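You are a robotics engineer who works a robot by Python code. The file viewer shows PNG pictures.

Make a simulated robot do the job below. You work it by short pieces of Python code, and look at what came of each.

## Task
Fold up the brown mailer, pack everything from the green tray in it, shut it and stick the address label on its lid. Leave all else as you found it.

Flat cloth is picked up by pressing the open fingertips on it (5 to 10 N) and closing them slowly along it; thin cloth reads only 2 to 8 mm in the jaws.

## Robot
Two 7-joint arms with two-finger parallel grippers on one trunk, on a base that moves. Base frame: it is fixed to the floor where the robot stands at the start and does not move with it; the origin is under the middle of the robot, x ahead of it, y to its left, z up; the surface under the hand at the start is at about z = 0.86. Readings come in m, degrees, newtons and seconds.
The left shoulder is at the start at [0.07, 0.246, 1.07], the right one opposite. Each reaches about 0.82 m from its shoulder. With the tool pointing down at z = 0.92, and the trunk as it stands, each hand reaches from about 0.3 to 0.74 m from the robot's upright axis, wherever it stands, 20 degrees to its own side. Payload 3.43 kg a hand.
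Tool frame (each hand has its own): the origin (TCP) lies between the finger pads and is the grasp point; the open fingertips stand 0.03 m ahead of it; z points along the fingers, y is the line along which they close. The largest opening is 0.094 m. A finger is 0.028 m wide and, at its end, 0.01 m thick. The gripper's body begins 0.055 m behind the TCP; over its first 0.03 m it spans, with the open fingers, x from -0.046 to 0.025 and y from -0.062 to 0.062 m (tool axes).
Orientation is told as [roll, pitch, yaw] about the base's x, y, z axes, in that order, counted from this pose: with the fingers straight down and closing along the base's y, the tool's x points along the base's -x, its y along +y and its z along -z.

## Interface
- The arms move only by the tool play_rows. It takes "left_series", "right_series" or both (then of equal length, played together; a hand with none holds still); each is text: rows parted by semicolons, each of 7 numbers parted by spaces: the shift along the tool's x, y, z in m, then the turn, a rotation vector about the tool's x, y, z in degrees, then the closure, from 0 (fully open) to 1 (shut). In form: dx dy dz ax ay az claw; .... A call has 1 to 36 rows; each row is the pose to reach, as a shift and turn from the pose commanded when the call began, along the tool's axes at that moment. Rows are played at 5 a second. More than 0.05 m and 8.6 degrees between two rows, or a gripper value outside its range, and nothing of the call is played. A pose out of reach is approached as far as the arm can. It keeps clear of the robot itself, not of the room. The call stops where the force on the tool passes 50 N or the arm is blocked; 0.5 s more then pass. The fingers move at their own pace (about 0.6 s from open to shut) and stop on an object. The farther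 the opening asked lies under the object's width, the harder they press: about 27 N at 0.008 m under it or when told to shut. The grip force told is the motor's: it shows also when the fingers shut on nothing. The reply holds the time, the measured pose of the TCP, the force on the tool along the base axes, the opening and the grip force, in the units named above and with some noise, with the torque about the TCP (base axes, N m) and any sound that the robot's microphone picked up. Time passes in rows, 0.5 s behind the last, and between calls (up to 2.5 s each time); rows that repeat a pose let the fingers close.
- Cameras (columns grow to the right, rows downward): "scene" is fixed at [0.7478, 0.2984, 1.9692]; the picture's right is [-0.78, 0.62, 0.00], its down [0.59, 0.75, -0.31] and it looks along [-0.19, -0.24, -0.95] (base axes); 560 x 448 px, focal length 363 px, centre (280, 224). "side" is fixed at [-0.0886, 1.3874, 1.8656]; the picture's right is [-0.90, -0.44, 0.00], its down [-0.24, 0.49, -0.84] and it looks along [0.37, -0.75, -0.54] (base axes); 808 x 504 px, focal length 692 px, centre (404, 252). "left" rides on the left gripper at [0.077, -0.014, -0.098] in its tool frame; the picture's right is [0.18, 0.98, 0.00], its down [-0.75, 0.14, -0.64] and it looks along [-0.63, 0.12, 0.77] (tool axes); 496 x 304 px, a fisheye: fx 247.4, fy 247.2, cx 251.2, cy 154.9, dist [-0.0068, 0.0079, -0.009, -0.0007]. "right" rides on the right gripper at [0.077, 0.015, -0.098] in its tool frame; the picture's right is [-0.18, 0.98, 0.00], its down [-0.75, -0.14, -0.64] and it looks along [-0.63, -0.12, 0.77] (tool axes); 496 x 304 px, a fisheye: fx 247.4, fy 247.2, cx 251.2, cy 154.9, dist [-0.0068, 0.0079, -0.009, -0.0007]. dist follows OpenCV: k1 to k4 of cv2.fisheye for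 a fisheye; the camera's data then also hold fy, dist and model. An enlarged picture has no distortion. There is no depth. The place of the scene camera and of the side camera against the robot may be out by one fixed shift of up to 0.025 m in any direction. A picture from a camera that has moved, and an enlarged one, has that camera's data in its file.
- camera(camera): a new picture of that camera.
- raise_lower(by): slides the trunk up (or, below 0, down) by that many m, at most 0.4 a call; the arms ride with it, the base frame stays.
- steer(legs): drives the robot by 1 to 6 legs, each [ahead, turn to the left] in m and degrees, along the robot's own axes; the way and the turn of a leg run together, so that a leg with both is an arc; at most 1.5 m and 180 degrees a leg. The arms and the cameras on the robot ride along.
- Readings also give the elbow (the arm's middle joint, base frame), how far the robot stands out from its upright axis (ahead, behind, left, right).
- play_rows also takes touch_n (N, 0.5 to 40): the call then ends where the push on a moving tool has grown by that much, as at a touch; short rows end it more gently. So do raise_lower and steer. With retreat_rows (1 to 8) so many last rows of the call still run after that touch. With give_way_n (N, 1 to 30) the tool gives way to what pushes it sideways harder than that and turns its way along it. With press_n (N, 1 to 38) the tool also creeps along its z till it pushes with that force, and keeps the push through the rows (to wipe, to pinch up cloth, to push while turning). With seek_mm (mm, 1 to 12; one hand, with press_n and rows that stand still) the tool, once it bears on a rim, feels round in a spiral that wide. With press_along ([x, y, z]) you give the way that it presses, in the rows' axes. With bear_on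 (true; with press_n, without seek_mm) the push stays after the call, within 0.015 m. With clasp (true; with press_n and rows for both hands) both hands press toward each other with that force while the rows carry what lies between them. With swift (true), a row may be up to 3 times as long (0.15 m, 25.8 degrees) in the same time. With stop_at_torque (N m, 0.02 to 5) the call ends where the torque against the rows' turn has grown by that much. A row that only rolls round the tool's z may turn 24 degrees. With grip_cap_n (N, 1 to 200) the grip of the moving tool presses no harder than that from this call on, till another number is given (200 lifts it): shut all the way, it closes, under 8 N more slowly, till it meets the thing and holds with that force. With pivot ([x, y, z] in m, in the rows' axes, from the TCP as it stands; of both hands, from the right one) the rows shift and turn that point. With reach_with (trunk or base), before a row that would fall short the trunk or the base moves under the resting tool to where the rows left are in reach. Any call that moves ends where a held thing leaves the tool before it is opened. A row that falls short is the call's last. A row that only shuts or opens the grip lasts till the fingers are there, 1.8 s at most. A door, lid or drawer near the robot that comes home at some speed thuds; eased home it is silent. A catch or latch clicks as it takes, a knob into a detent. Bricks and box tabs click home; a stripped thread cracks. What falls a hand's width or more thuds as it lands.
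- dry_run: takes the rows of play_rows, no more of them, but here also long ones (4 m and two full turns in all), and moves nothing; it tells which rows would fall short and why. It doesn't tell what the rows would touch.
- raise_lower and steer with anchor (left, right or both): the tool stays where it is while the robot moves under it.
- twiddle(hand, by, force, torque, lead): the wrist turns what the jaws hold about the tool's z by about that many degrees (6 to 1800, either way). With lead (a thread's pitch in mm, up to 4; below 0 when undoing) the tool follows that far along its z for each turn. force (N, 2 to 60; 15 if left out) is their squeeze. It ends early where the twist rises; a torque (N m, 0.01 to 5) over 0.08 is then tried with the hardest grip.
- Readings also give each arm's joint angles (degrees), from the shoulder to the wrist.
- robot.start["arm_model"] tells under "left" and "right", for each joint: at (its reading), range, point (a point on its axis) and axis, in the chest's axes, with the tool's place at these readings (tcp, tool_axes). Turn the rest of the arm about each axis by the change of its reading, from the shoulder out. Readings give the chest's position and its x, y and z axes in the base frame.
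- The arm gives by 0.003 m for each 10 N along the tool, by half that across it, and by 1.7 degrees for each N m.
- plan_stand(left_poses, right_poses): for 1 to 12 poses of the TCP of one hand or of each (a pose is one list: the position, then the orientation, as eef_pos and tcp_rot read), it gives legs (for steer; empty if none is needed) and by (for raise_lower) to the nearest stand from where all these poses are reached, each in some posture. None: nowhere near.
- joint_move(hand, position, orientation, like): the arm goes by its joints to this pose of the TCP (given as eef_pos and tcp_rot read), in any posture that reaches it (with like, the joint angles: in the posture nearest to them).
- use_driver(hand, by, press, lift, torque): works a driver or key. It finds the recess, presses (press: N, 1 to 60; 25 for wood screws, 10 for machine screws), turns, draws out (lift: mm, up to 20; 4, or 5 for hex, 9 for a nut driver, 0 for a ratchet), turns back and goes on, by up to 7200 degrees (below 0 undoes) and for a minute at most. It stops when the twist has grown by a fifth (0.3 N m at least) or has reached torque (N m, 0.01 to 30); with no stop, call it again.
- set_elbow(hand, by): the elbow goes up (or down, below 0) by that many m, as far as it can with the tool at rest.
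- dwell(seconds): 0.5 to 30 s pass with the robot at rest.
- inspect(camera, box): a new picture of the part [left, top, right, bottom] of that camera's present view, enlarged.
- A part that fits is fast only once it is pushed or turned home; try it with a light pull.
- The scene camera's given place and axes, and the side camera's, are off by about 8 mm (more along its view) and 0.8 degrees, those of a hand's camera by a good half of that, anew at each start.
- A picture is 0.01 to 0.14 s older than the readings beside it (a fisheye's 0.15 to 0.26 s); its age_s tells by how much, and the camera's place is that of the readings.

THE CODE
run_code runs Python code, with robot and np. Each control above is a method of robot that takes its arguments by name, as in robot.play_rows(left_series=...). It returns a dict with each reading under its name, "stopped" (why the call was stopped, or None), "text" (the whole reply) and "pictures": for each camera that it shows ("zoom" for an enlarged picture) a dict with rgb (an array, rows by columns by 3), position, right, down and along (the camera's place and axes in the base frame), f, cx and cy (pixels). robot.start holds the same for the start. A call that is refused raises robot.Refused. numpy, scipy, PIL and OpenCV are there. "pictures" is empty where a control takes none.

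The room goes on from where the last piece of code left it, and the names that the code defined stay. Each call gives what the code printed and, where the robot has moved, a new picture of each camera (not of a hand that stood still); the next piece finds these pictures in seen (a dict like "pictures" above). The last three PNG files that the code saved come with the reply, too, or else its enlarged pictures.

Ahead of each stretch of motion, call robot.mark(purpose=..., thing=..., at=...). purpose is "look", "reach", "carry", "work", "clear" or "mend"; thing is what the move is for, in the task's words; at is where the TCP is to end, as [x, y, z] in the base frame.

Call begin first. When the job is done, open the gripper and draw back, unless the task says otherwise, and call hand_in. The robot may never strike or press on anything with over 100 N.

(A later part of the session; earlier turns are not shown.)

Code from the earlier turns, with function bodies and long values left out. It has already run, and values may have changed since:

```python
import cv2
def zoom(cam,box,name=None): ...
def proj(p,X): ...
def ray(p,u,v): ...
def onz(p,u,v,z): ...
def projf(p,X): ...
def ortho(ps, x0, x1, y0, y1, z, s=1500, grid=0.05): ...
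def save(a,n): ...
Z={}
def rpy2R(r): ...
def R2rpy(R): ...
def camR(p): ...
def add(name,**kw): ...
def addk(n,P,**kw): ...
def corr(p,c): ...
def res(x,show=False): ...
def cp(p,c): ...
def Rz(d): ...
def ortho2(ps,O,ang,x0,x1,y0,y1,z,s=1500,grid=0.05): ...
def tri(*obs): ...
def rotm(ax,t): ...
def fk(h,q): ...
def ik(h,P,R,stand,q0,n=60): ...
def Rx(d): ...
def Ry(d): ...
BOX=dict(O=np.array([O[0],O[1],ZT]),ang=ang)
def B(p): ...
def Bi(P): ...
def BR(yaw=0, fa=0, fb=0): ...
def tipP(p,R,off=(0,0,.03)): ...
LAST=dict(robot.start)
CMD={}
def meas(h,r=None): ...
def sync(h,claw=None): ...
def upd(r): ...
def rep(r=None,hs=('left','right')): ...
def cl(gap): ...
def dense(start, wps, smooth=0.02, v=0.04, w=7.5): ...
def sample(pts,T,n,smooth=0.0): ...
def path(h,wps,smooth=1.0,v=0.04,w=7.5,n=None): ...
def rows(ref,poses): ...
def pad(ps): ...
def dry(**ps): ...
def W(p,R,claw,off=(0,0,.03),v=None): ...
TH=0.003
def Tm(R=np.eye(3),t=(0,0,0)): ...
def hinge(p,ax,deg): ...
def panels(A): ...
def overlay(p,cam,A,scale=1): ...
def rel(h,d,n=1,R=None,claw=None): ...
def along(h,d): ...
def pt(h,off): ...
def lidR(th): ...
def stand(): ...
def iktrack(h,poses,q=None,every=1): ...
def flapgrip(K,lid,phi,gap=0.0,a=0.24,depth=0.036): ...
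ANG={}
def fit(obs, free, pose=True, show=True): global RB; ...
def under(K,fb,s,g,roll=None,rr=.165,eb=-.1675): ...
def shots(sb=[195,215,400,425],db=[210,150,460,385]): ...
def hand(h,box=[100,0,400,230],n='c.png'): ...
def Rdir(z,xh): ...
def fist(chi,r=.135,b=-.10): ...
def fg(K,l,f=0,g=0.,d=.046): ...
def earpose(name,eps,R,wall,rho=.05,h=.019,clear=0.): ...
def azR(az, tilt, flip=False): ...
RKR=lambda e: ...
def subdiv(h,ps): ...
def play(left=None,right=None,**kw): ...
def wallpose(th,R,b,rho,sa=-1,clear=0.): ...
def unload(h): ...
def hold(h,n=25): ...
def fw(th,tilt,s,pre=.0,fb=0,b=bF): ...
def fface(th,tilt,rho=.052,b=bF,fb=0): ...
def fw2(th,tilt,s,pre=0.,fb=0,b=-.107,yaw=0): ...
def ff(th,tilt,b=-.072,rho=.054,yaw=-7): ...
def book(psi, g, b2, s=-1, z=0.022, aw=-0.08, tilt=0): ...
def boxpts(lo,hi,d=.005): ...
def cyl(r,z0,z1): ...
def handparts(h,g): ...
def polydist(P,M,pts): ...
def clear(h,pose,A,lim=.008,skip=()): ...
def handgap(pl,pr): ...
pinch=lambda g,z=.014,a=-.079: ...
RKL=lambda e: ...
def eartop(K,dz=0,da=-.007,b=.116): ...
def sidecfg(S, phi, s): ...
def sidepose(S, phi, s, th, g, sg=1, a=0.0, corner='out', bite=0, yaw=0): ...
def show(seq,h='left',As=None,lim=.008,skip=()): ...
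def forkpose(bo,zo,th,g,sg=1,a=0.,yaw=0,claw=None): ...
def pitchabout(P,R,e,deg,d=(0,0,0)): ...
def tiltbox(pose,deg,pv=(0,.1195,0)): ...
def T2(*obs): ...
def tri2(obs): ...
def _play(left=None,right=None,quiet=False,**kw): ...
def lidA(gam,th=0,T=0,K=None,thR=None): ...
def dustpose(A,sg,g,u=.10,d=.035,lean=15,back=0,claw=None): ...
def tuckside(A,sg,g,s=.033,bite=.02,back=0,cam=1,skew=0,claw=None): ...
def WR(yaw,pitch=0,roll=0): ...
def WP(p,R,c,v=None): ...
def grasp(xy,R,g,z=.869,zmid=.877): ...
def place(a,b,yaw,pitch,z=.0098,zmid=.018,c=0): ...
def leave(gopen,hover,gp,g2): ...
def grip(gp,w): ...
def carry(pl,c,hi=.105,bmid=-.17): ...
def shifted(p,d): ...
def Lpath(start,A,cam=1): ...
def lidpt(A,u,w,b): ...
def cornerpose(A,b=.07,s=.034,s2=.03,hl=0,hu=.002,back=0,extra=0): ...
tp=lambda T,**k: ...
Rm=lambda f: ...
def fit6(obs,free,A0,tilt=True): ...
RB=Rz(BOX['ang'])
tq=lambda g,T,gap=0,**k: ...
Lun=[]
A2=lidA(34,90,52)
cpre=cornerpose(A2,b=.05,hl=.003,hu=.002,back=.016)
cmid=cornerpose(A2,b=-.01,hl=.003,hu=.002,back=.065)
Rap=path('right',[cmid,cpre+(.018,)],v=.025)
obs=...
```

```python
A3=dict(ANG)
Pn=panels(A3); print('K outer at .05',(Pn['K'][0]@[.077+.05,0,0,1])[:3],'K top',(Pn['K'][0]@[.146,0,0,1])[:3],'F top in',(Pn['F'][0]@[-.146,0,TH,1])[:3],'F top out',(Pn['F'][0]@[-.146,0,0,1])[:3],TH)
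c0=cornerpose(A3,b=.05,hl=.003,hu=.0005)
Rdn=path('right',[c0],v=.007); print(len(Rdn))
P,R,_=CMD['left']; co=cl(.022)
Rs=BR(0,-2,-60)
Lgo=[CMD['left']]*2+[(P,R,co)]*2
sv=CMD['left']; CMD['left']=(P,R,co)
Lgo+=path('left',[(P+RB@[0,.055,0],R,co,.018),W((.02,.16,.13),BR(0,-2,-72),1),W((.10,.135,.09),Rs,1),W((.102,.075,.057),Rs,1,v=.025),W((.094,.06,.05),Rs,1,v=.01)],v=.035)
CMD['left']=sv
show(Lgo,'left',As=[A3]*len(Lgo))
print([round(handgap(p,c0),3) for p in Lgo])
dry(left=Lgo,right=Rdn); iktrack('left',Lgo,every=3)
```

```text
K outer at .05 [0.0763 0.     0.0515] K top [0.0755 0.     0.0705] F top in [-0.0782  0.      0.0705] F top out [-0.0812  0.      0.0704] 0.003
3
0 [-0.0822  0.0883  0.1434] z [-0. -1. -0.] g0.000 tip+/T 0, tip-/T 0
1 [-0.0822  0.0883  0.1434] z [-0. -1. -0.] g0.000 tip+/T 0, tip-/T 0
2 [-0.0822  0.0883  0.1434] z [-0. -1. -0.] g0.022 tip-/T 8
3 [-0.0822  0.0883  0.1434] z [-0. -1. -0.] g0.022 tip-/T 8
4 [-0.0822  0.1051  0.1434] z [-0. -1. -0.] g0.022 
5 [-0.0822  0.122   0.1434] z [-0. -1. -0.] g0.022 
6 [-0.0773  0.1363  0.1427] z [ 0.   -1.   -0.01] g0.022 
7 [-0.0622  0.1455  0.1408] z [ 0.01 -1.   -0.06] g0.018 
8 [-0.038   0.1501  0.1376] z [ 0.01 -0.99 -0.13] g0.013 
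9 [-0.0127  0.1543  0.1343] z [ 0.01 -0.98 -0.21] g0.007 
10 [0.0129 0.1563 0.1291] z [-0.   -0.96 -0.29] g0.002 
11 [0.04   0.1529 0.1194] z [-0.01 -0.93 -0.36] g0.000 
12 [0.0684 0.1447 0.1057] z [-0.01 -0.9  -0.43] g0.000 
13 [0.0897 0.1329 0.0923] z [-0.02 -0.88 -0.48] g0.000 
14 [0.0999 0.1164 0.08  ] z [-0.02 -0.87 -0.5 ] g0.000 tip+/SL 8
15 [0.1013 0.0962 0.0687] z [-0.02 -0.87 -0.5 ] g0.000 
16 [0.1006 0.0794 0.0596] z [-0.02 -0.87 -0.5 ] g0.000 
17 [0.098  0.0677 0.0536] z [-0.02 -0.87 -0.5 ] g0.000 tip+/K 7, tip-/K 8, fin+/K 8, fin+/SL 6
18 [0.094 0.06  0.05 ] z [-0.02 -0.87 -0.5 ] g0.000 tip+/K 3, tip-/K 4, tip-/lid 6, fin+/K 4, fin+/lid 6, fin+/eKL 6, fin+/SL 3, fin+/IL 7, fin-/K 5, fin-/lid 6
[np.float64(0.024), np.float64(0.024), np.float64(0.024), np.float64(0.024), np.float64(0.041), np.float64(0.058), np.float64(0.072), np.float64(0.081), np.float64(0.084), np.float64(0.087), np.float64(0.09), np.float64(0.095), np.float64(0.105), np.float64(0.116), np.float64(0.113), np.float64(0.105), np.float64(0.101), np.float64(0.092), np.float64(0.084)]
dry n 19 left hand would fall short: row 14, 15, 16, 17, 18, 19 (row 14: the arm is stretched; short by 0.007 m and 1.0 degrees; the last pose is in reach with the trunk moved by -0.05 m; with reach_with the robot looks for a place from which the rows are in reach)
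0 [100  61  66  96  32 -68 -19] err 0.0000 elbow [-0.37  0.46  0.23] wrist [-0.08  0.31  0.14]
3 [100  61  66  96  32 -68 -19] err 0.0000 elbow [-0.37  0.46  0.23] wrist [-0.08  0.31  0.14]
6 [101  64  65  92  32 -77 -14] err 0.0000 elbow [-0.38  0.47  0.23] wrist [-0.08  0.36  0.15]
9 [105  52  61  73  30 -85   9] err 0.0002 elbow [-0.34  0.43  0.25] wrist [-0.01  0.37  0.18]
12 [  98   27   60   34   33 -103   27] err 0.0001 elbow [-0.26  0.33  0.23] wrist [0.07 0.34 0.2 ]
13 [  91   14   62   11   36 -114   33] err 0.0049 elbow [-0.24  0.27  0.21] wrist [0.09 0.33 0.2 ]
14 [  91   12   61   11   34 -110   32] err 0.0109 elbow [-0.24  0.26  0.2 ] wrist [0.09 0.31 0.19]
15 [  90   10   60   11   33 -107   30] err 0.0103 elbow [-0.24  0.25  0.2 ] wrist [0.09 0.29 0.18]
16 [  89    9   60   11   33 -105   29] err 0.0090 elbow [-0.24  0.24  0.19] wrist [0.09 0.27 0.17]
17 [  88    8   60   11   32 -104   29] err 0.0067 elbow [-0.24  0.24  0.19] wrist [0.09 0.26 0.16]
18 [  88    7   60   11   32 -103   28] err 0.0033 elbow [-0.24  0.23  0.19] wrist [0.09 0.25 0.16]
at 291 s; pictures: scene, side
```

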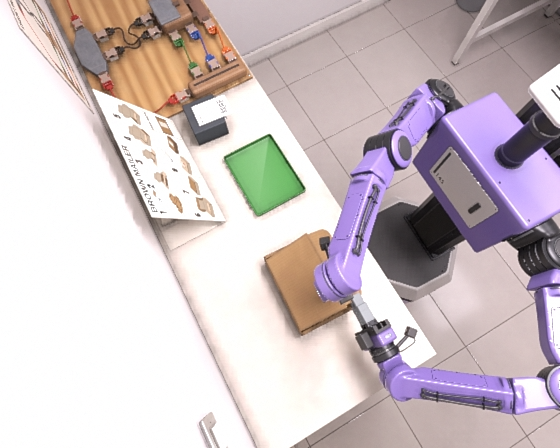

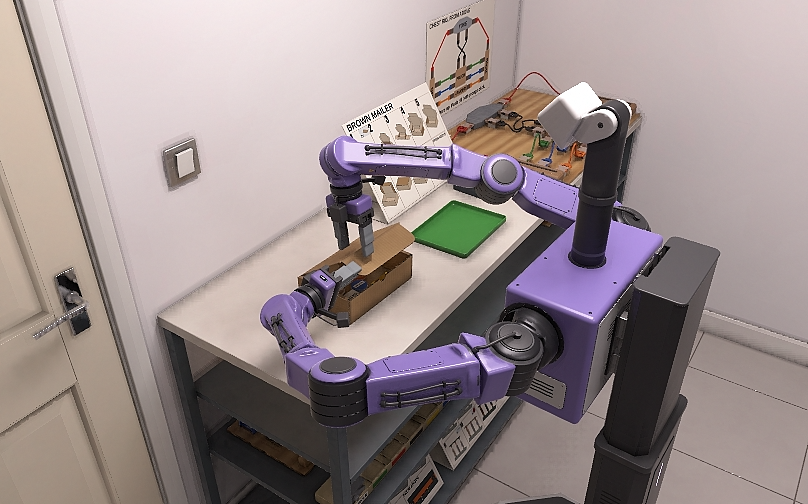

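```python
P,R,_=CMD['left']
Lout=[CMD['left']]*2+[(P,R,co)]*2+[(P+RB@[0,.014,0],R,co),(P+RB@[0,.032,0],R,co),(P+RB@[0,.048,0],R,co),(P+RB@[0.002,.058,0],R,co)]
robot.mark(purpose='reach',thing='lid of the brown mailer',at=list(map(float,c0[0])))
r=play(left=Lout,right=Rdn)
print(stand())
if r['stopped'] is None:
    robot.mark(purpose='reach',thing='back wall of the brown mailer',at=list(map(float,W((.094,.06,.05),Rs,1)[0])))
    r=upd(robot.steer(legs=[[0.045,0]],anchor='right')); rep(r); print(stand())
shots([250,190,420,360],[260,170,460,340]); hand('left',[100,0,496,300])
```

```text
t 293.1 stopped None
  left tcp [0.5812 0.3924 1.0051] tip(box) [-0.0795  0.1464  0.1451] F(box) [-0.6 -0.3 -0.6] gap 0.022 grip 0.0 q [101  65  65  92  33 -79 -14]
  right tcp [0.5887 0.2644 1.0351] tip(box) [-0.0519  0.0522  0.1454] F(box) [-0.6  1.8  2.6] gap 0.0599 grip 0.8 q [ 116  -17   61   30    3 -125   -2]
  > left joints allow a turn about the tool's z of: [170.0, -200.0]
  > right joints allow a turn about the tool's z of: [110.0, -200.0]
  > stops so far: 1, the hardest at 51 N
(0.0337, 0.291, np.float64(-10.323295584087619), 1.0729)
t 294.5 stopped None
  left tcp [0.6257 0.3848 1.0047] tip(box) [-0.0343  0.1474  0.1447] F(box) [-0.3  0.  -0.4] gap 0.022 grip 0.0 q [101  65  65  92  33 -78 -14]
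  right tcp [0.5902 0.2635 1.0358] tip(box) [-0.0502  0.0515  0.1461] F(box) [1.2 0.1 1.1] gap 0.0599 grip 0.0 q [ 123   -7   64   55   -3 -113    2]
  > stops so far: 1, the hardest at 51 N
(0.0788, 0.2839, np.float64(-10.31765858382822), 1.0712)
at 295 s; pictures: scene, right, left, side, a.png, b.png, c.png
```

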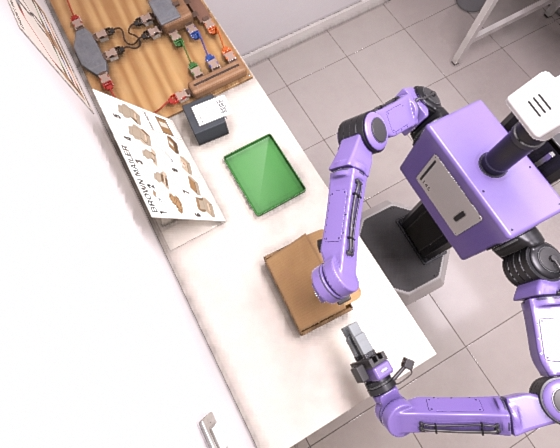

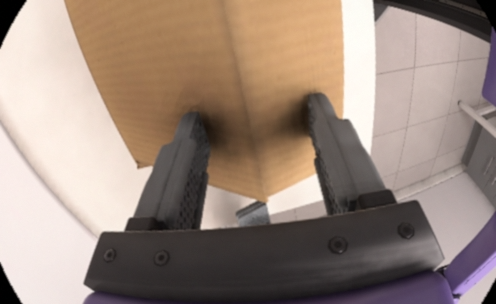

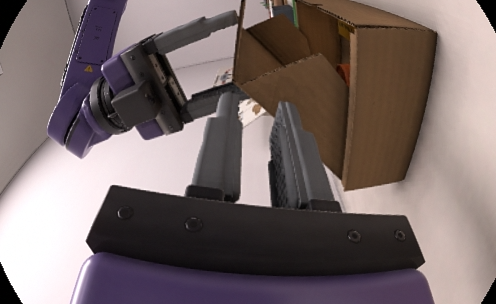

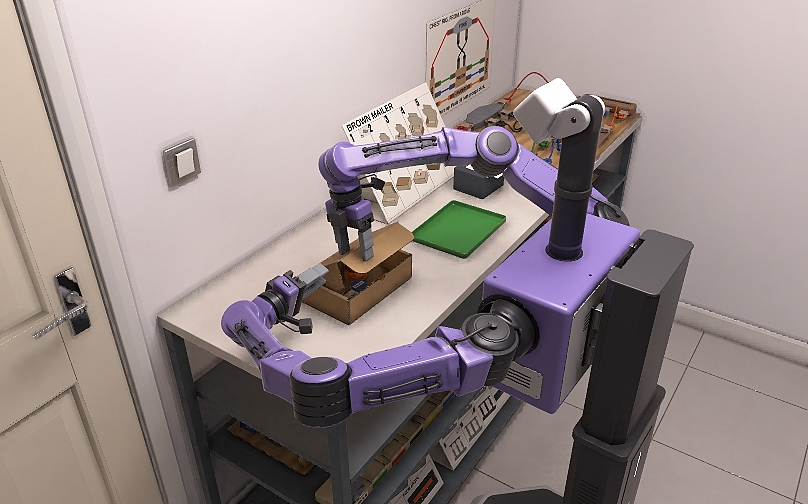

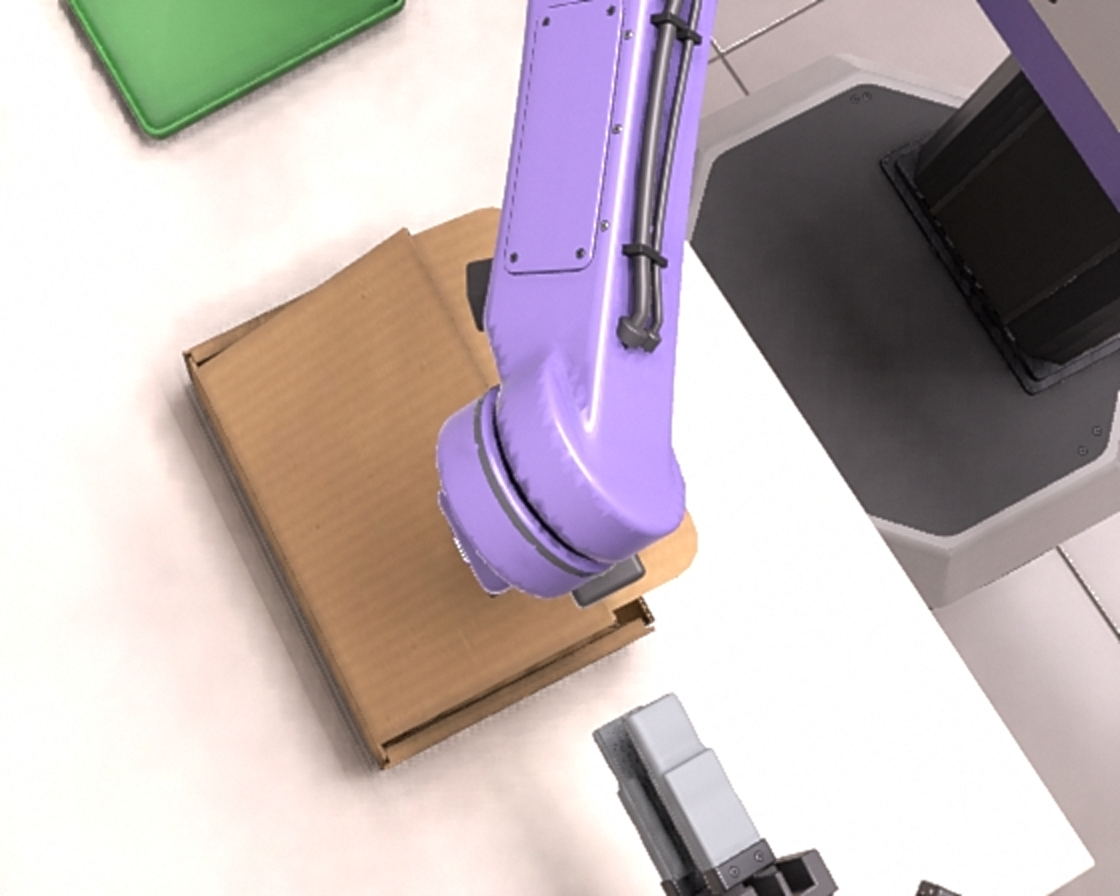

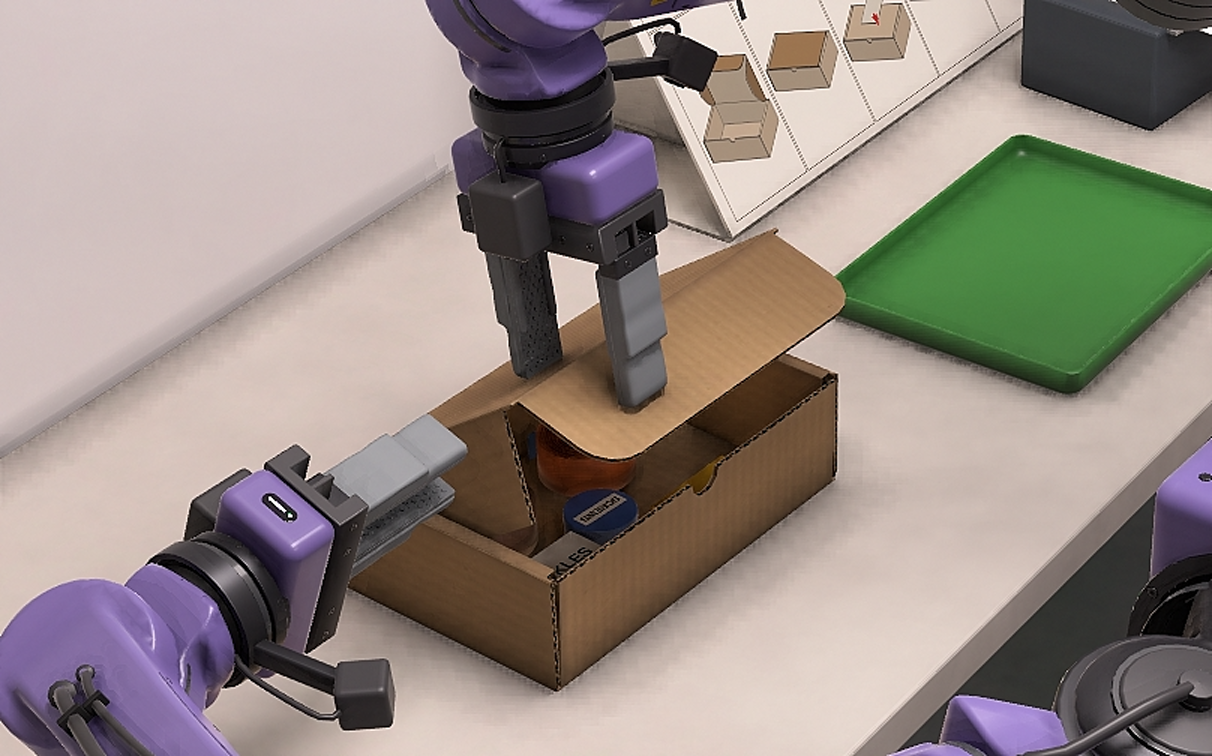

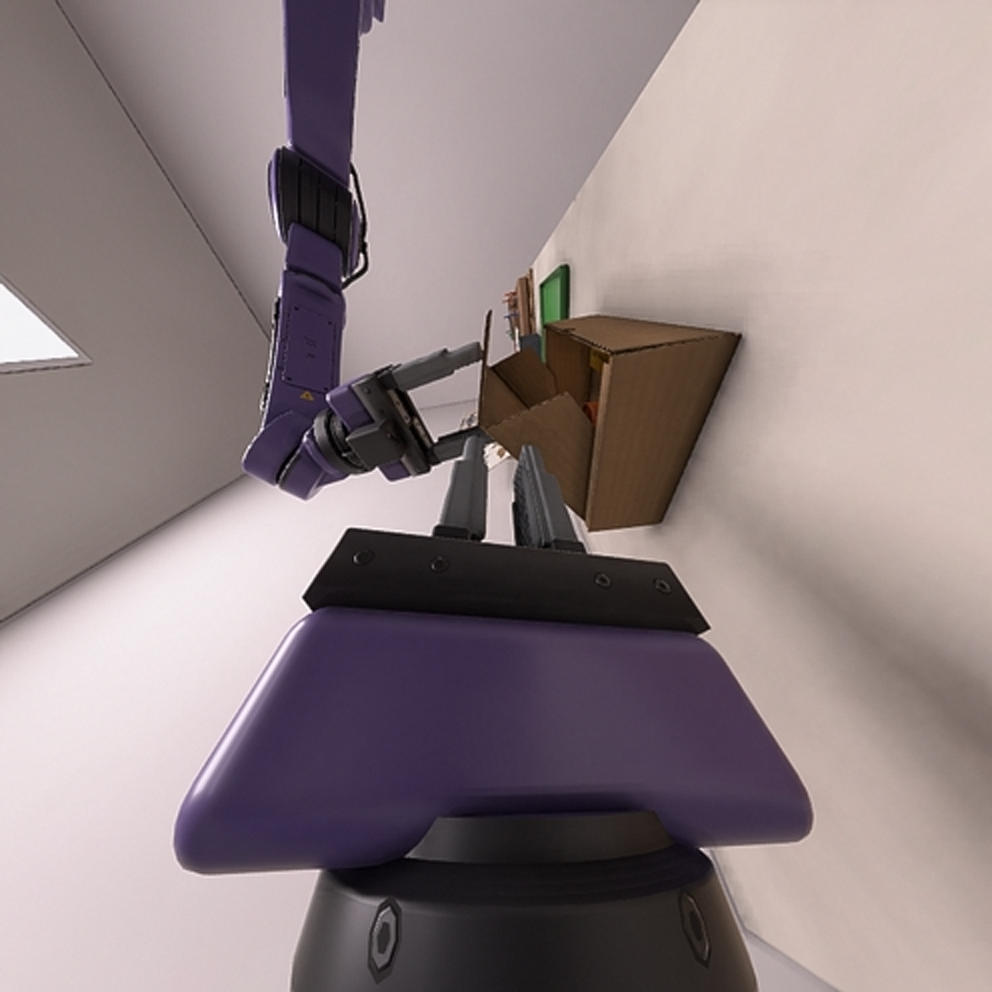

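```python
sync('left'); unload('right')
Lgo=path('left',[W((.03,.16,.128),BR(0,-2,-72),1),W((.10,.14,.092),Rs,1),W((.103,.078,.058),Rs,1,v=.025),W((.0945,.06,.05),Rs,1,v=.01)],v=.035)
show(Lgo,'left',As=[A3]*len(Lgo))
d=dry(left=Lgo)
if 'every row' in d['text']:
    r=play(left=Lgo); rep(r)
    shots([255,220,385,350],[280,205,425,335]); hand('left',[100,0,496,300])
```

```text
0 [-0.0183  0.1502  0.1406] z [ 0.01 -1.   -0.08] g0.017 
1 [-0.0025  0.1532  0.1365] z [ 0.01 -0.99 -0.15] g0.011 
2 [0.013  0.1563 0.1324] z [ 0.   -0.97 -0.23] g0.006 
3 [0.0319 0.1565 0.1256] z [-0.01 -0.95 -0.3 ] g0.001 
4 [0.0557 0.1523 0.1146] z [-0.01 -0.92 -0.38] g0.000 
5 [0.081  0.1435 0.1007] z [-0.02 -0.89 -0.45] g0.000 
6 [0.0966 0.1299 0.0879] z [-0.02 -0.87 -0.49] g0.000 
7 [0.1014 0.1115 0.0764] z [-0.02 -0.87 -0.5 ] g0.000 
8 [0.102  0.0922 0.0659] z [-0.02 -0.87 -0.5 ] g0.000 
9 [0.101  0.0775 0.0581] z [-0.02 -0.87 -0.5 ] g0.000 
10 [0.0981 0.0677 0.0534] z [-0.02 -0.87 -0.5 ] g0.000 tip+/K 7, tip-/K 8, fin+/K 8, fin+/SL 7
11 [0.0945 0.06   0.05  ] z [-0.02 -0.87 -0.5 ] g0.000 tip+/K 3, tip-/K 4, tip-/lid 6, fin+/K 4, fin+/lid 6, fin+/eKL 7, fin+/SL 3, fin+/IL 7, fin-/K 5, fin-/lid 6
dry n 12 every row is in reach
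t 297.5 stopped None
  left tcp [0.7329 0.2686 0.9239] tip(box) [0.0927 0.0579 0.049 ] F(box) [-0.9 -0.7 -0.1] gap 0.0 grip 21.5 q [101  26  55  53  23 -78  18]
  > left joints allow a turn about the tool's z of: [210.0, -160.0]
  > stops so far: 1, the hardest at 51 N
t 297.5 stopped None
  left tcp [0.7329 0.2686 0.9239] tip(box) [0.0927 0.0579 0.049 ] F(box) [-0.9 -0.7 -0.1] gap 0.0 grip 21.5 q [101  26  55  53  23 -78  18]
  right tcp [0.5893 0.2638 1.0356] tip(box) [-0.0512  0.0517  0.1459] F(box) [-0.8  0.4  1.6] gap 0.0599 grip 0.6 q [ 123   -7   64   54   -3 -114    2]
  > left joints allow a turn about the tool's z of: [210.0, -160.0]
  > stops so far: 1, the hardest at 51 N
at 297 s; pictures: scene, left, side, a.png, b.png, c.png
```

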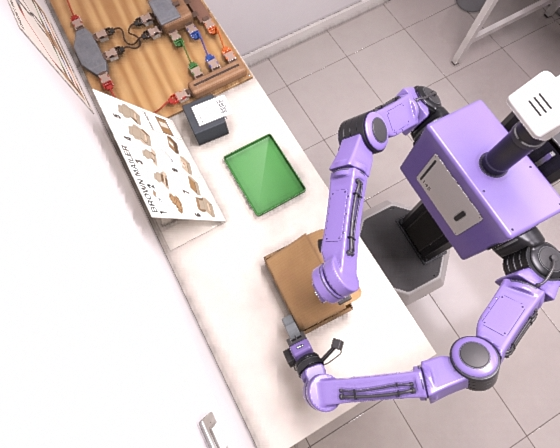

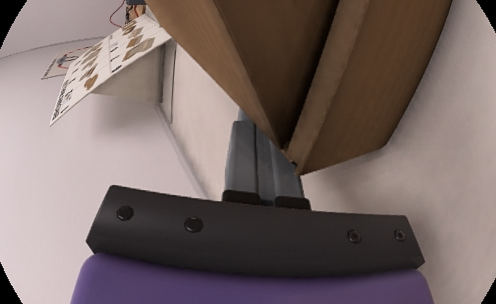

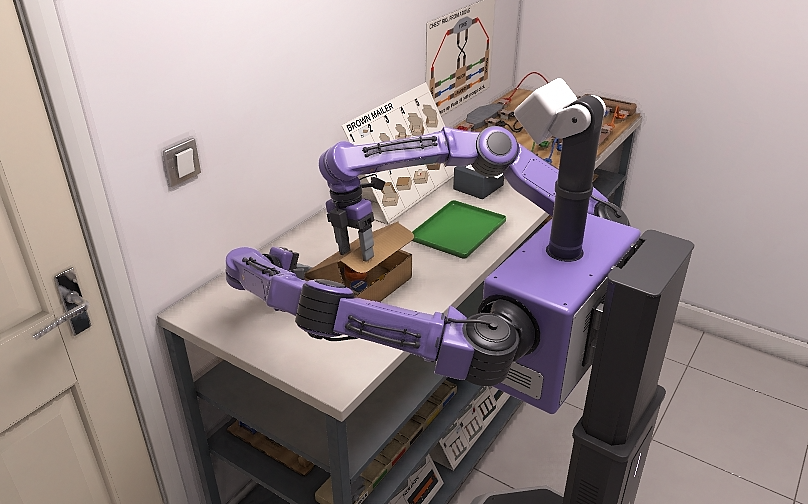

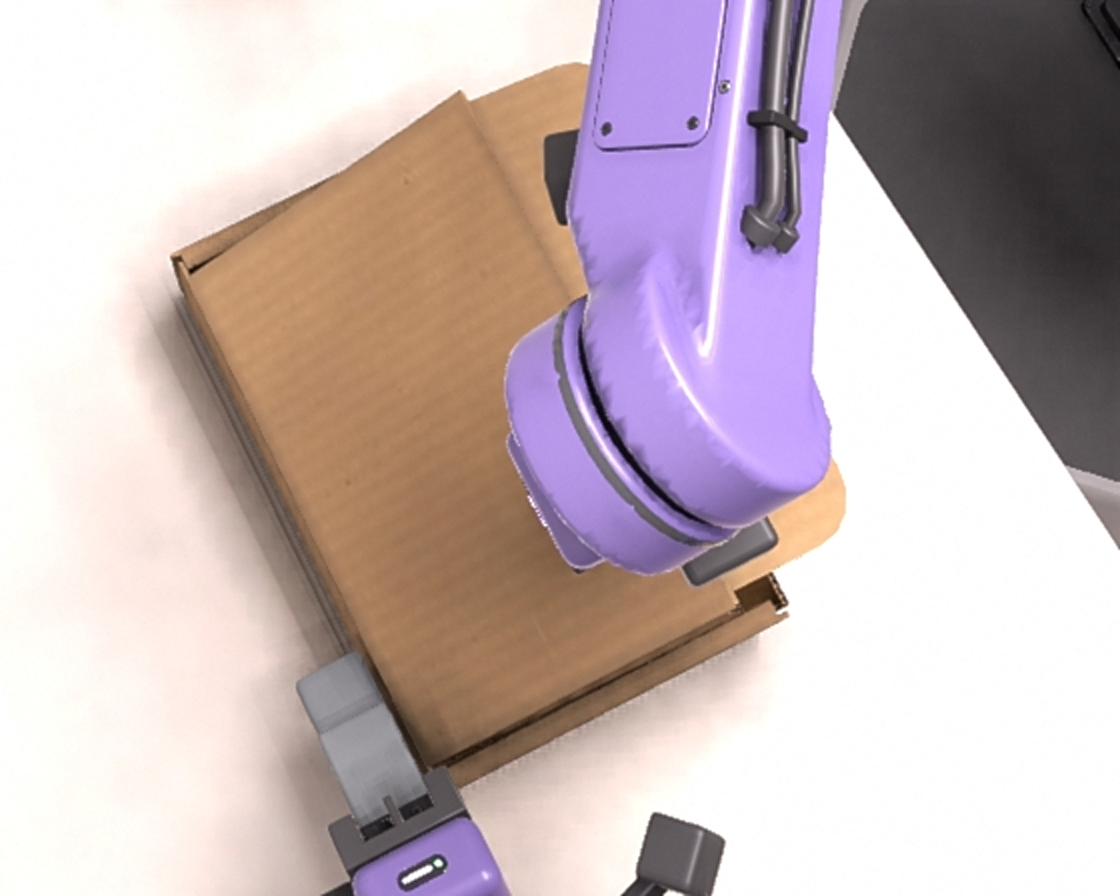

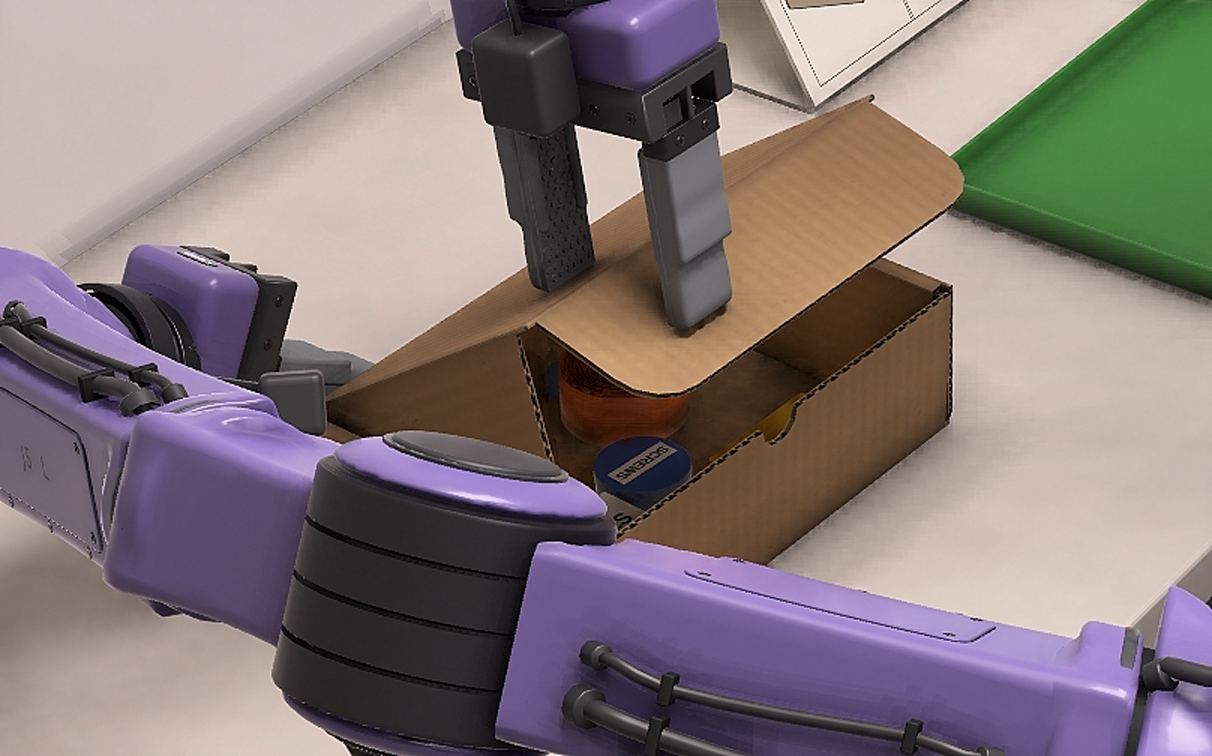

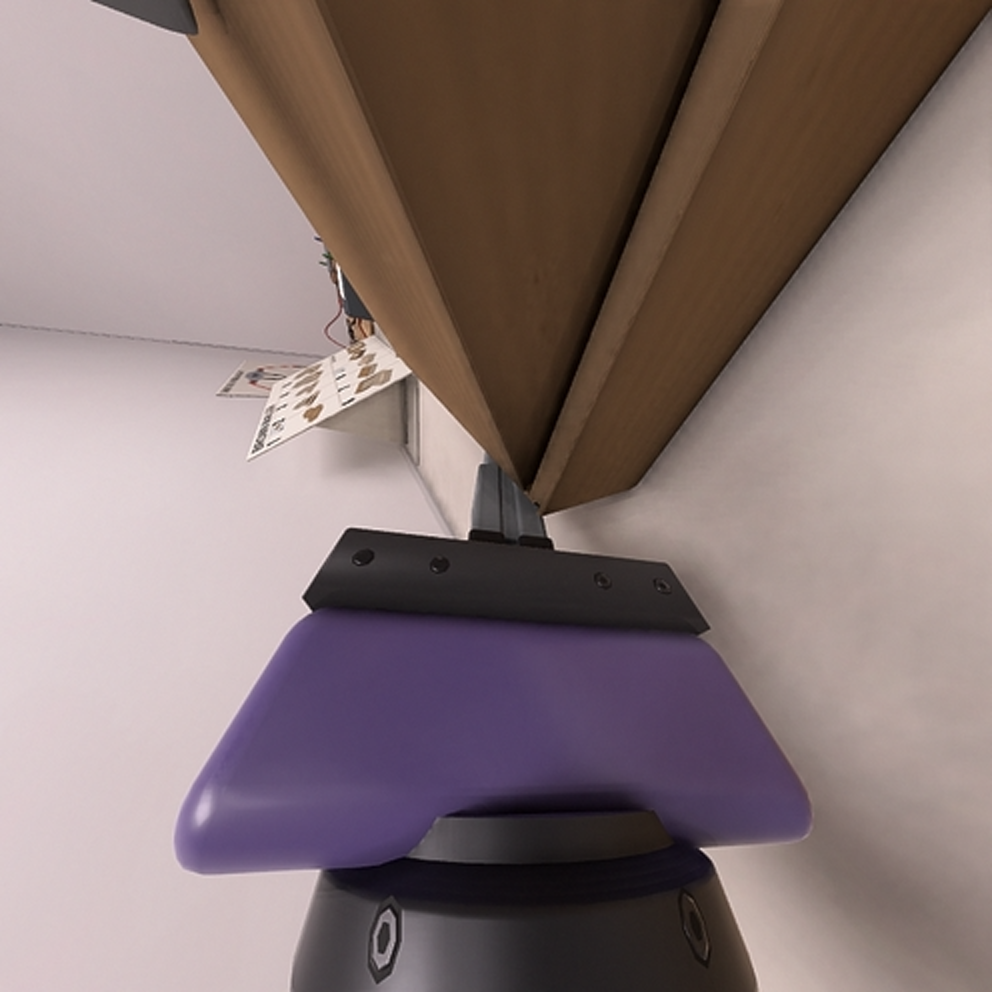

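```python
obs=[(Z['a'],'scene',2,[('lid',.146,-.108,191,276),('lid',.146,.108,433,768),('lid',.296,-.108,461,91),('lid',.296,.108,739,604),('SR',.078,-.189,171,257),('SL',-.078,.189,787,615)]),
(Z['b'],'side',1.5,[('F',-.146,-.116,947,285),('F',-.077,-.116,948,422),('lid',.296,-.108,871,95),('lid',.296,.108,531,323),('T',.357,.085,688,393),('T',.357,-.085,961,190)])]
Ob=BOX['O'].copy(); ab=BOX['ang']
fit(obs,['lid','T']); print('gamma',180-ANG['K']-ANG['lid'], 'moved',Rz(ab).T@(BOX['O']-Ob))
def tucktip(A):
    M=panels(A)['T'][0]; return (M@[.359,0,0,1])[:3]
def tips(p,gap=None):
    g=.094*(1-p[2]) if gap is None else gap
    return [Bi(p[0]+p[1]@[0,s*g/2,.03]) for s in (1,-1)]
def inpanel(A,n,X): return (np.linalg.inv(panels(A)[n][0])@np.r_[X,1])[:3]
P,R=meas('right'); lo,up=tips((P,R,0),LAST['right_finger_gap']); print('lo',inpanel(ANG,'T',lo)-[.296,0,0],'up',inpanel(ANG,'lid',up)-[.296,0,0])
for g,T in [(36,54),(33,75),(30,95),(28,108),(24,108),(20,108),(18,108)]:
    A=lidA(g,90,T); p=cornerpose(A,b=.058,hl=0,hu=0); print(g,T,'tip',tucktip(A),'gap %.4f'%(.094*(1-p[2])),tips(p),clear('right',p,A,.008,('T','lid')))
```

```text
O [0.6268 0.2048 0.86  ] ang -11.13 {'K': np.float64(92.5), 'lid': np.float64(51.4), 'dR': 90, 'dL': 90, 'eKL': 90, 'eKR': 90, 'T': np.float64(49.9), 'F': np.float64(87.8), 'eFR': 90, 'eFL': 90, 'SL': 90, 'PL': 90, 'IL': 90, 'SR': 90, 'PR': 90, 'IR': 90}
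res mm [0.1 1.4 0.8 0.6 1.  2.9 1.4 2.5 1.6 2.5 3.1 2.2]
gamma 36.03334294492074 moved [0.0012 0.0009 0.    ]
lo [0.0358 0.0507 0.0014] up [-0.0298  0.0506  0.0009]
36 54 tip [-0.1078  0.      0.1406] gap 0.0584 [array([-0.0802,  0.058 ,  0.1495]), array([-0.0222,  0.058 ,  0.1422])] 
33 75 tip [-0.0997  0.      0.1111] gap 0.0527 [array([-0.0781,  0.058 ,  0.1305]), array([-0.0259,  0.058 ,  0.137 ])] 
30 95 tip [-0.0839  0.      0.089 ] gap 0.0455 [array([-0.0717,  0.058 ,  0.1153]), array([-0.0292,  0.058 ,  0.1317])] 
28 108 tip [-0.0709  0.      0.0791] gap 0.0402 [array([-0.0659,  0.058 ,  0.1076]), array([-0.0313,  0.058 ,  0.1281])] 
24 108 tip [-0.0712  0.      0.0689] gap 0.0402 [array([-0.0681,  0.058 ,  0.0978]), array([-0.0351,  0.058 ,  0.1206])] 
20 108 tip [-0.0707  0.      0.0588] gap 0.0402 [array([-0.0697,  0.058 ,  0.0878]), array([-0.0383,  0.058 ,  0.1129])] 
18 108 tip [-0.0702  0.      0.0538] gap 0.0402 [array([-0.0702,  0.058 ,  0.0828]), array([-0.0397,  0.058 ,  0.1089])] tip+/F 6
at 297 s; pictures: none, as the robot has not moved
```

```python
seq=[]; Ts=[63,74,84,93,101,108]; Gs=[35.5,34.5,33.3,32,30.8,29.8]
for i,(g,T) in enumerate(zip(Gs,Ts)):
    f=(i+1)/6
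    p=cornerpose(lidA(g,90,T),b=.052+.006*min(1,f*2),hl=-.001*f,hu=-.001)
    seq.append(shifted(p,(.003*f,0,0)))
gaps=[.094*(1-p[2]) for p in seq]; print(np.round(gaps,4))
g0=.094*(1-CMD['right'][2]); gl=np.linspace(g0,gaps[-1],7)
seq=[(p[0],p[1],cl(g)) for p,g in zip(seq+[seq[-1]],gl)]
seq+=[seq[-1]]
for p in seq: print(np.round(tips(p),4).tolist(), round(.094*(1-p[2]),4))
d=dry(right=seq)
if 'every row' in d['text']:
    robot.mark(purpose='work',thing='tuck flap of the brown mailer',at=list(map(float,seq[-1][0])))
    r=play(right=seq); rep(r)
    shots([255,220,385,350],[280,205,425,335]); hand('right',[60,0,440,300])
```

```text
[0.0555 0.0521 0.0486 0.0451 0.0417 0.0386]
[[-0.0806, 0.054, 0.1431], [-0.0208, 0.054, 0.1404]] 0.0599
[[-0.0778, 0.056, 0.1345], [-0.0216, 0.056, 0.139]] 0.0564
[[-0.0743, 0.058, 0.1267], [-0.0225, 0.058, 0.1371]] 0.0528
[[-0.0704, 0.058, 0.1199], [-0.0236, 0.058, 0.1351]] 0.0493
[[-0.0664, 0.058, 0.1147], [-0.0245, 0.058, 0.1331]] 0.0457
[[-0.0622, 0.058, 0.1109], [-0.0254, 0.058, 0.1314]] 0.0421
[[-0.0607, 0.058, 0.1118], [-0.0269, 0.058, 0.1305]] 0.0386
[[-0.0607, 0.058, 0.1118], [-0.0269, 0.058, 0.1305]] 0.0386
dry n 8 every row is in reach
t 299.9 stopped None
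  right tcp [0.579  0.2738 1.0098] tip(box) [-0.0457  0.0587  0.1236] F(box) [-3.5 -1.   3. ] gap 0.0391 grip 3.2 q [140  -3  59  92 -47 -70  12]
  > right joints allow a turn about the tool's z of: [100.0, -200.0]
  > stops so far: 1, the hardest at 51 N
t 299.9 stopped None
  left tcp [0.7327 0.2688 0.9244] tip(box) [0.091  0.0573 0.0495] F(box) [ 2.3  1.6 -0.1] gap 0.0 grip 21.2 q [101  26  55  53  23 -79  18]
  right tcp [0.579  0.2738 1.0098] tip(box) [-0.0457  0.0587  0.1236] F(box) [-3.5 -1.   3. ] gap 0.0391 grip 3.2 q [140  -3  59  92 -47 -70  12]
  > right joints allow a turn about the tool's z of: [100.0, -200.0]
  > stops so far: 1, the hardest at 51 N
at 300 s; pictures: scene, right, side, a.png, b.png, c.png
```

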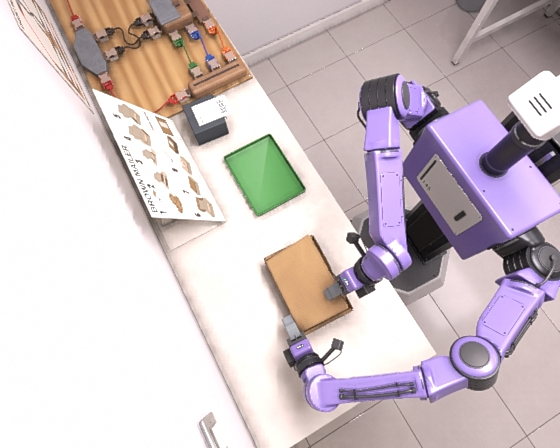

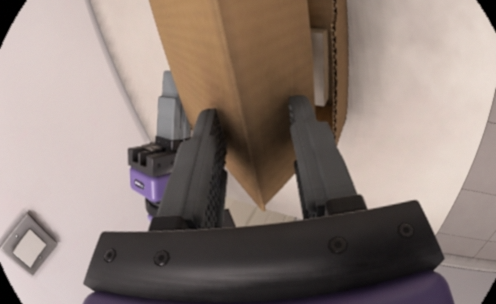

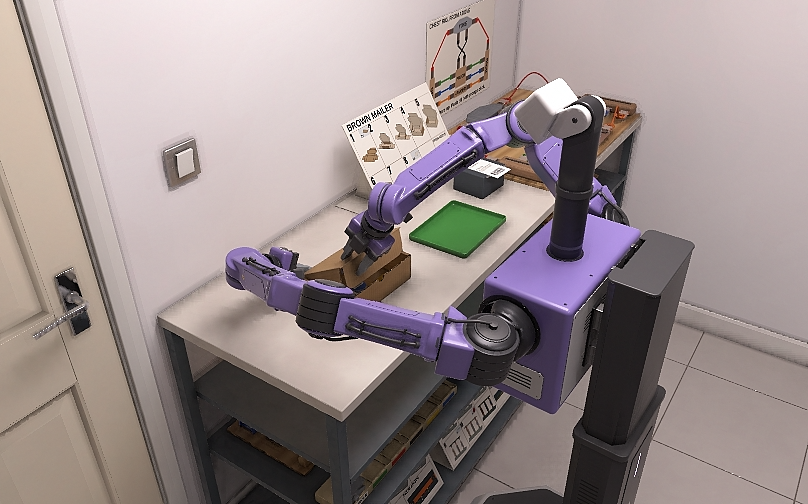

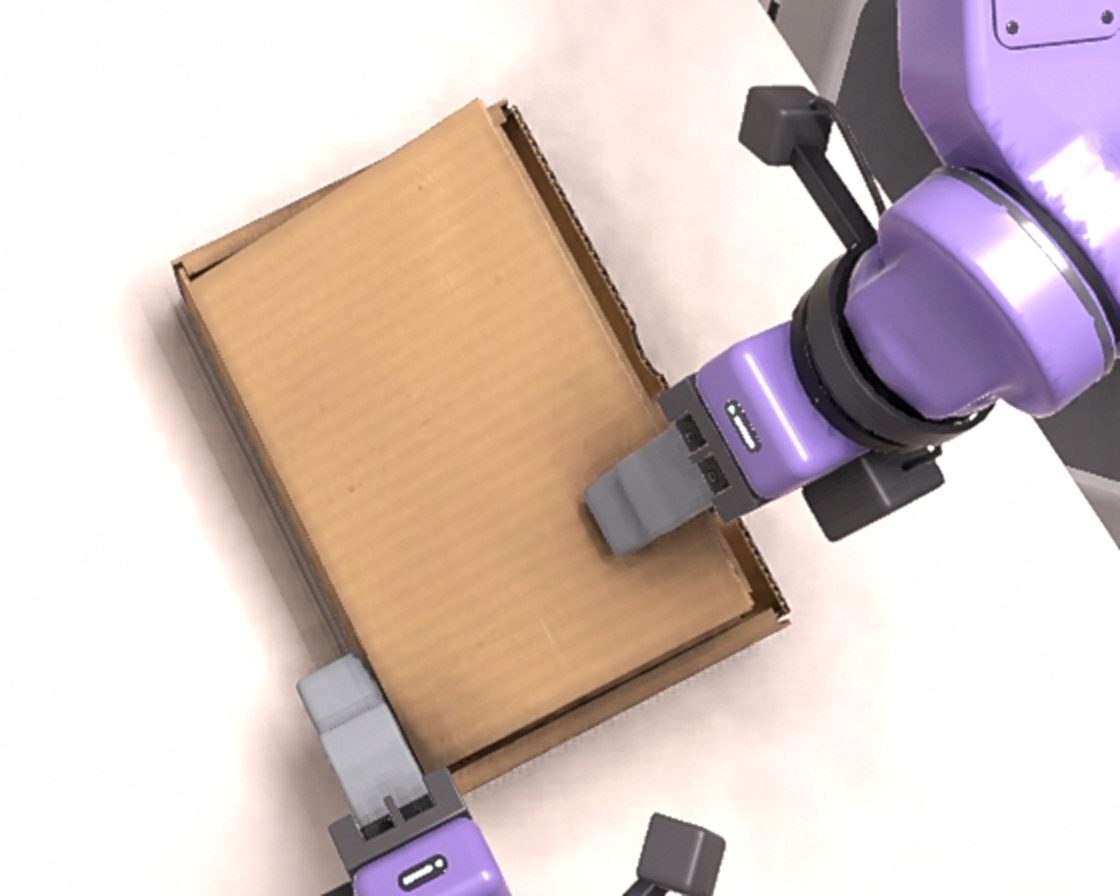

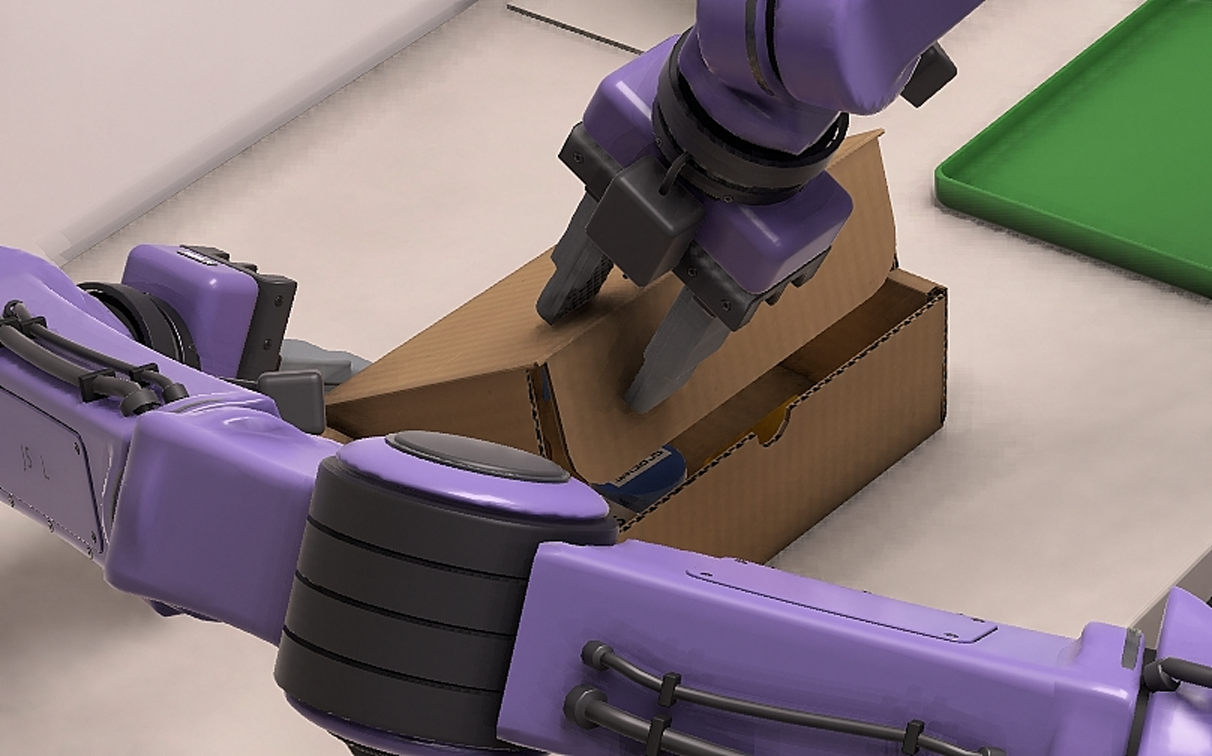

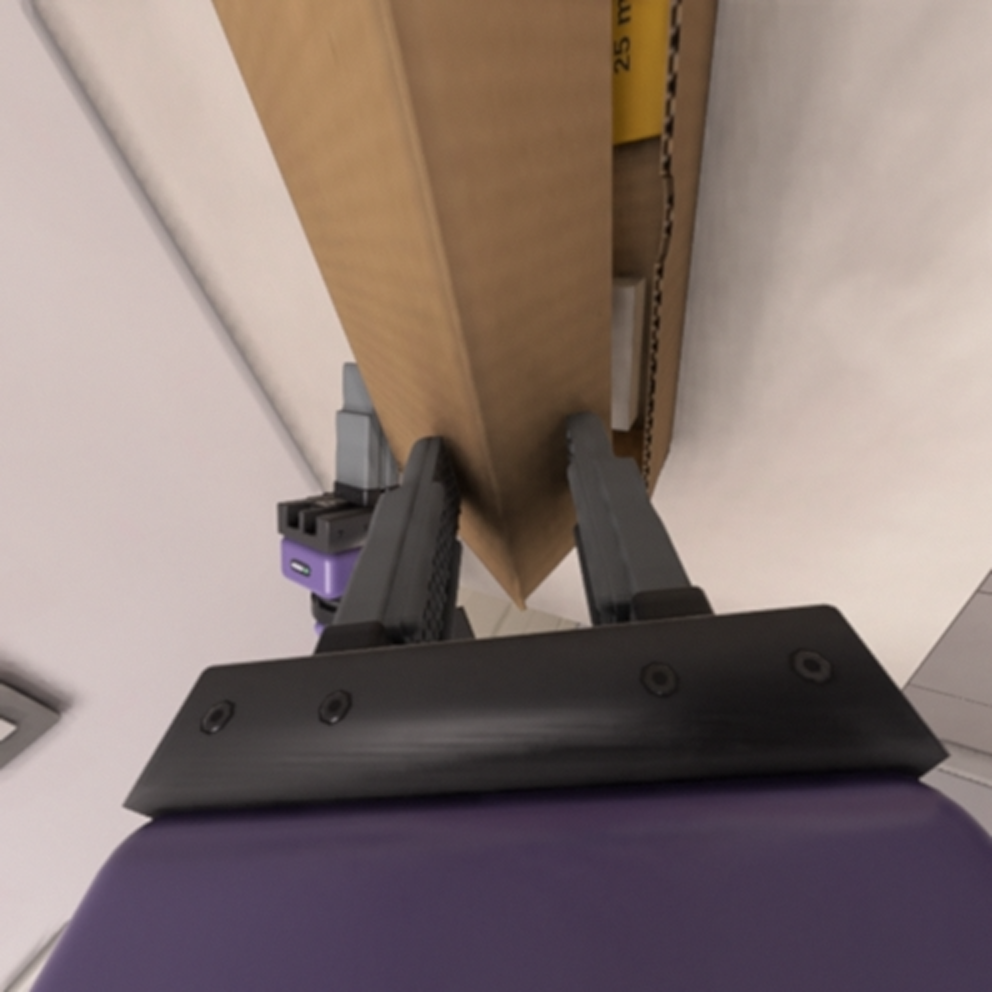

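```python
ANG.update(lidA(30,90,106))
obs=[(Z['a'],'scene',2,[('lid',.146,-.108,191,281),('lid',.146,.108,438,772),('lid',.296,-.108,478,98),('lid',.296,.108,752,603),('SR',.078,-.189,171,262),('SL',-.078,.189,790,621),('F',-.146,-.116,511,107),('F',-.146,.116,789,613)]),
(Z['b'],'side',1.5,[('F',-.146,-.116,944,288),('F',-.077,-.116,943,422),('lid',.296,-.108,882,129),('lid',.296,.108,540,365),('T',.358,.085,603,484),('T',.358,-.085,885,282)]),
(Z['r'],'right',2,[('lid',.296,.108,525,608)])]
Ob=BOX['O'].copy(); ab=BOX['ang']
fit(obs,['lid','T','F']); print('gamma',180-ANG['K']-ANG['lid'], 'moved',Rz(ab).T@(BOX['O']-Ob),'tip',tucktip(ANG),'F in',(panels(ANG)['F'][0]@[-.146,0,TH,1])[:3])
P,R=meas('right'); lo,up=tips((P,R,0),LAST['right_finger_gap']); print('lo',inpanel(ANG,'T',lo)-[.296,0,0],'up',inpanel(ANG,'lid',up)-[.296,0,0])
save(overlay(Z['r'],'right',ANG,2),'c.png'); save(overlay(Z['b'],'side',ANG,1.5),'b.png')
Z['r2']=zoom('right',[240,0,380,140]); save(cv2.resize(Z['r2']['rgb'],None,fx=2,fy=2,interpolation=cv2.INTER_CUBIC),'a.png')
```

```text
O [0.6281 0.2071 0.86  ] ang -11.16 {'K': np.float64(92.5), 'lid': np.float64(57.3), 'dR': 90, 'dL': 90, 'eKL': 90, 'eKR': 90, 'T': np.float64(106.7), 'F': np.float64(87.8), 'eFR': 90, 'eFL': 90, 'SL': 90, 'PL': 90, 'IL': 90, 'SR': 90, 'PR': 90, 'IR': 90}
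res mm [0.7 1.8 1.5 1.8 1.6 2.6 0.9 1.  1.2 2.4 1.6 0.7 4.3 2.9 2.5]
gamma 30.127587824072748 moved [0.0008 0.0026 0.    ] tip [-0.0718  0.      0.0848] F in [-0.0782  0.      0.0705]
lo [0.0326 0.056  0.0012] up [-0.0292  0.0561 -0.0008]
at 300 s; pictures: c.png, b.png, a.png
```

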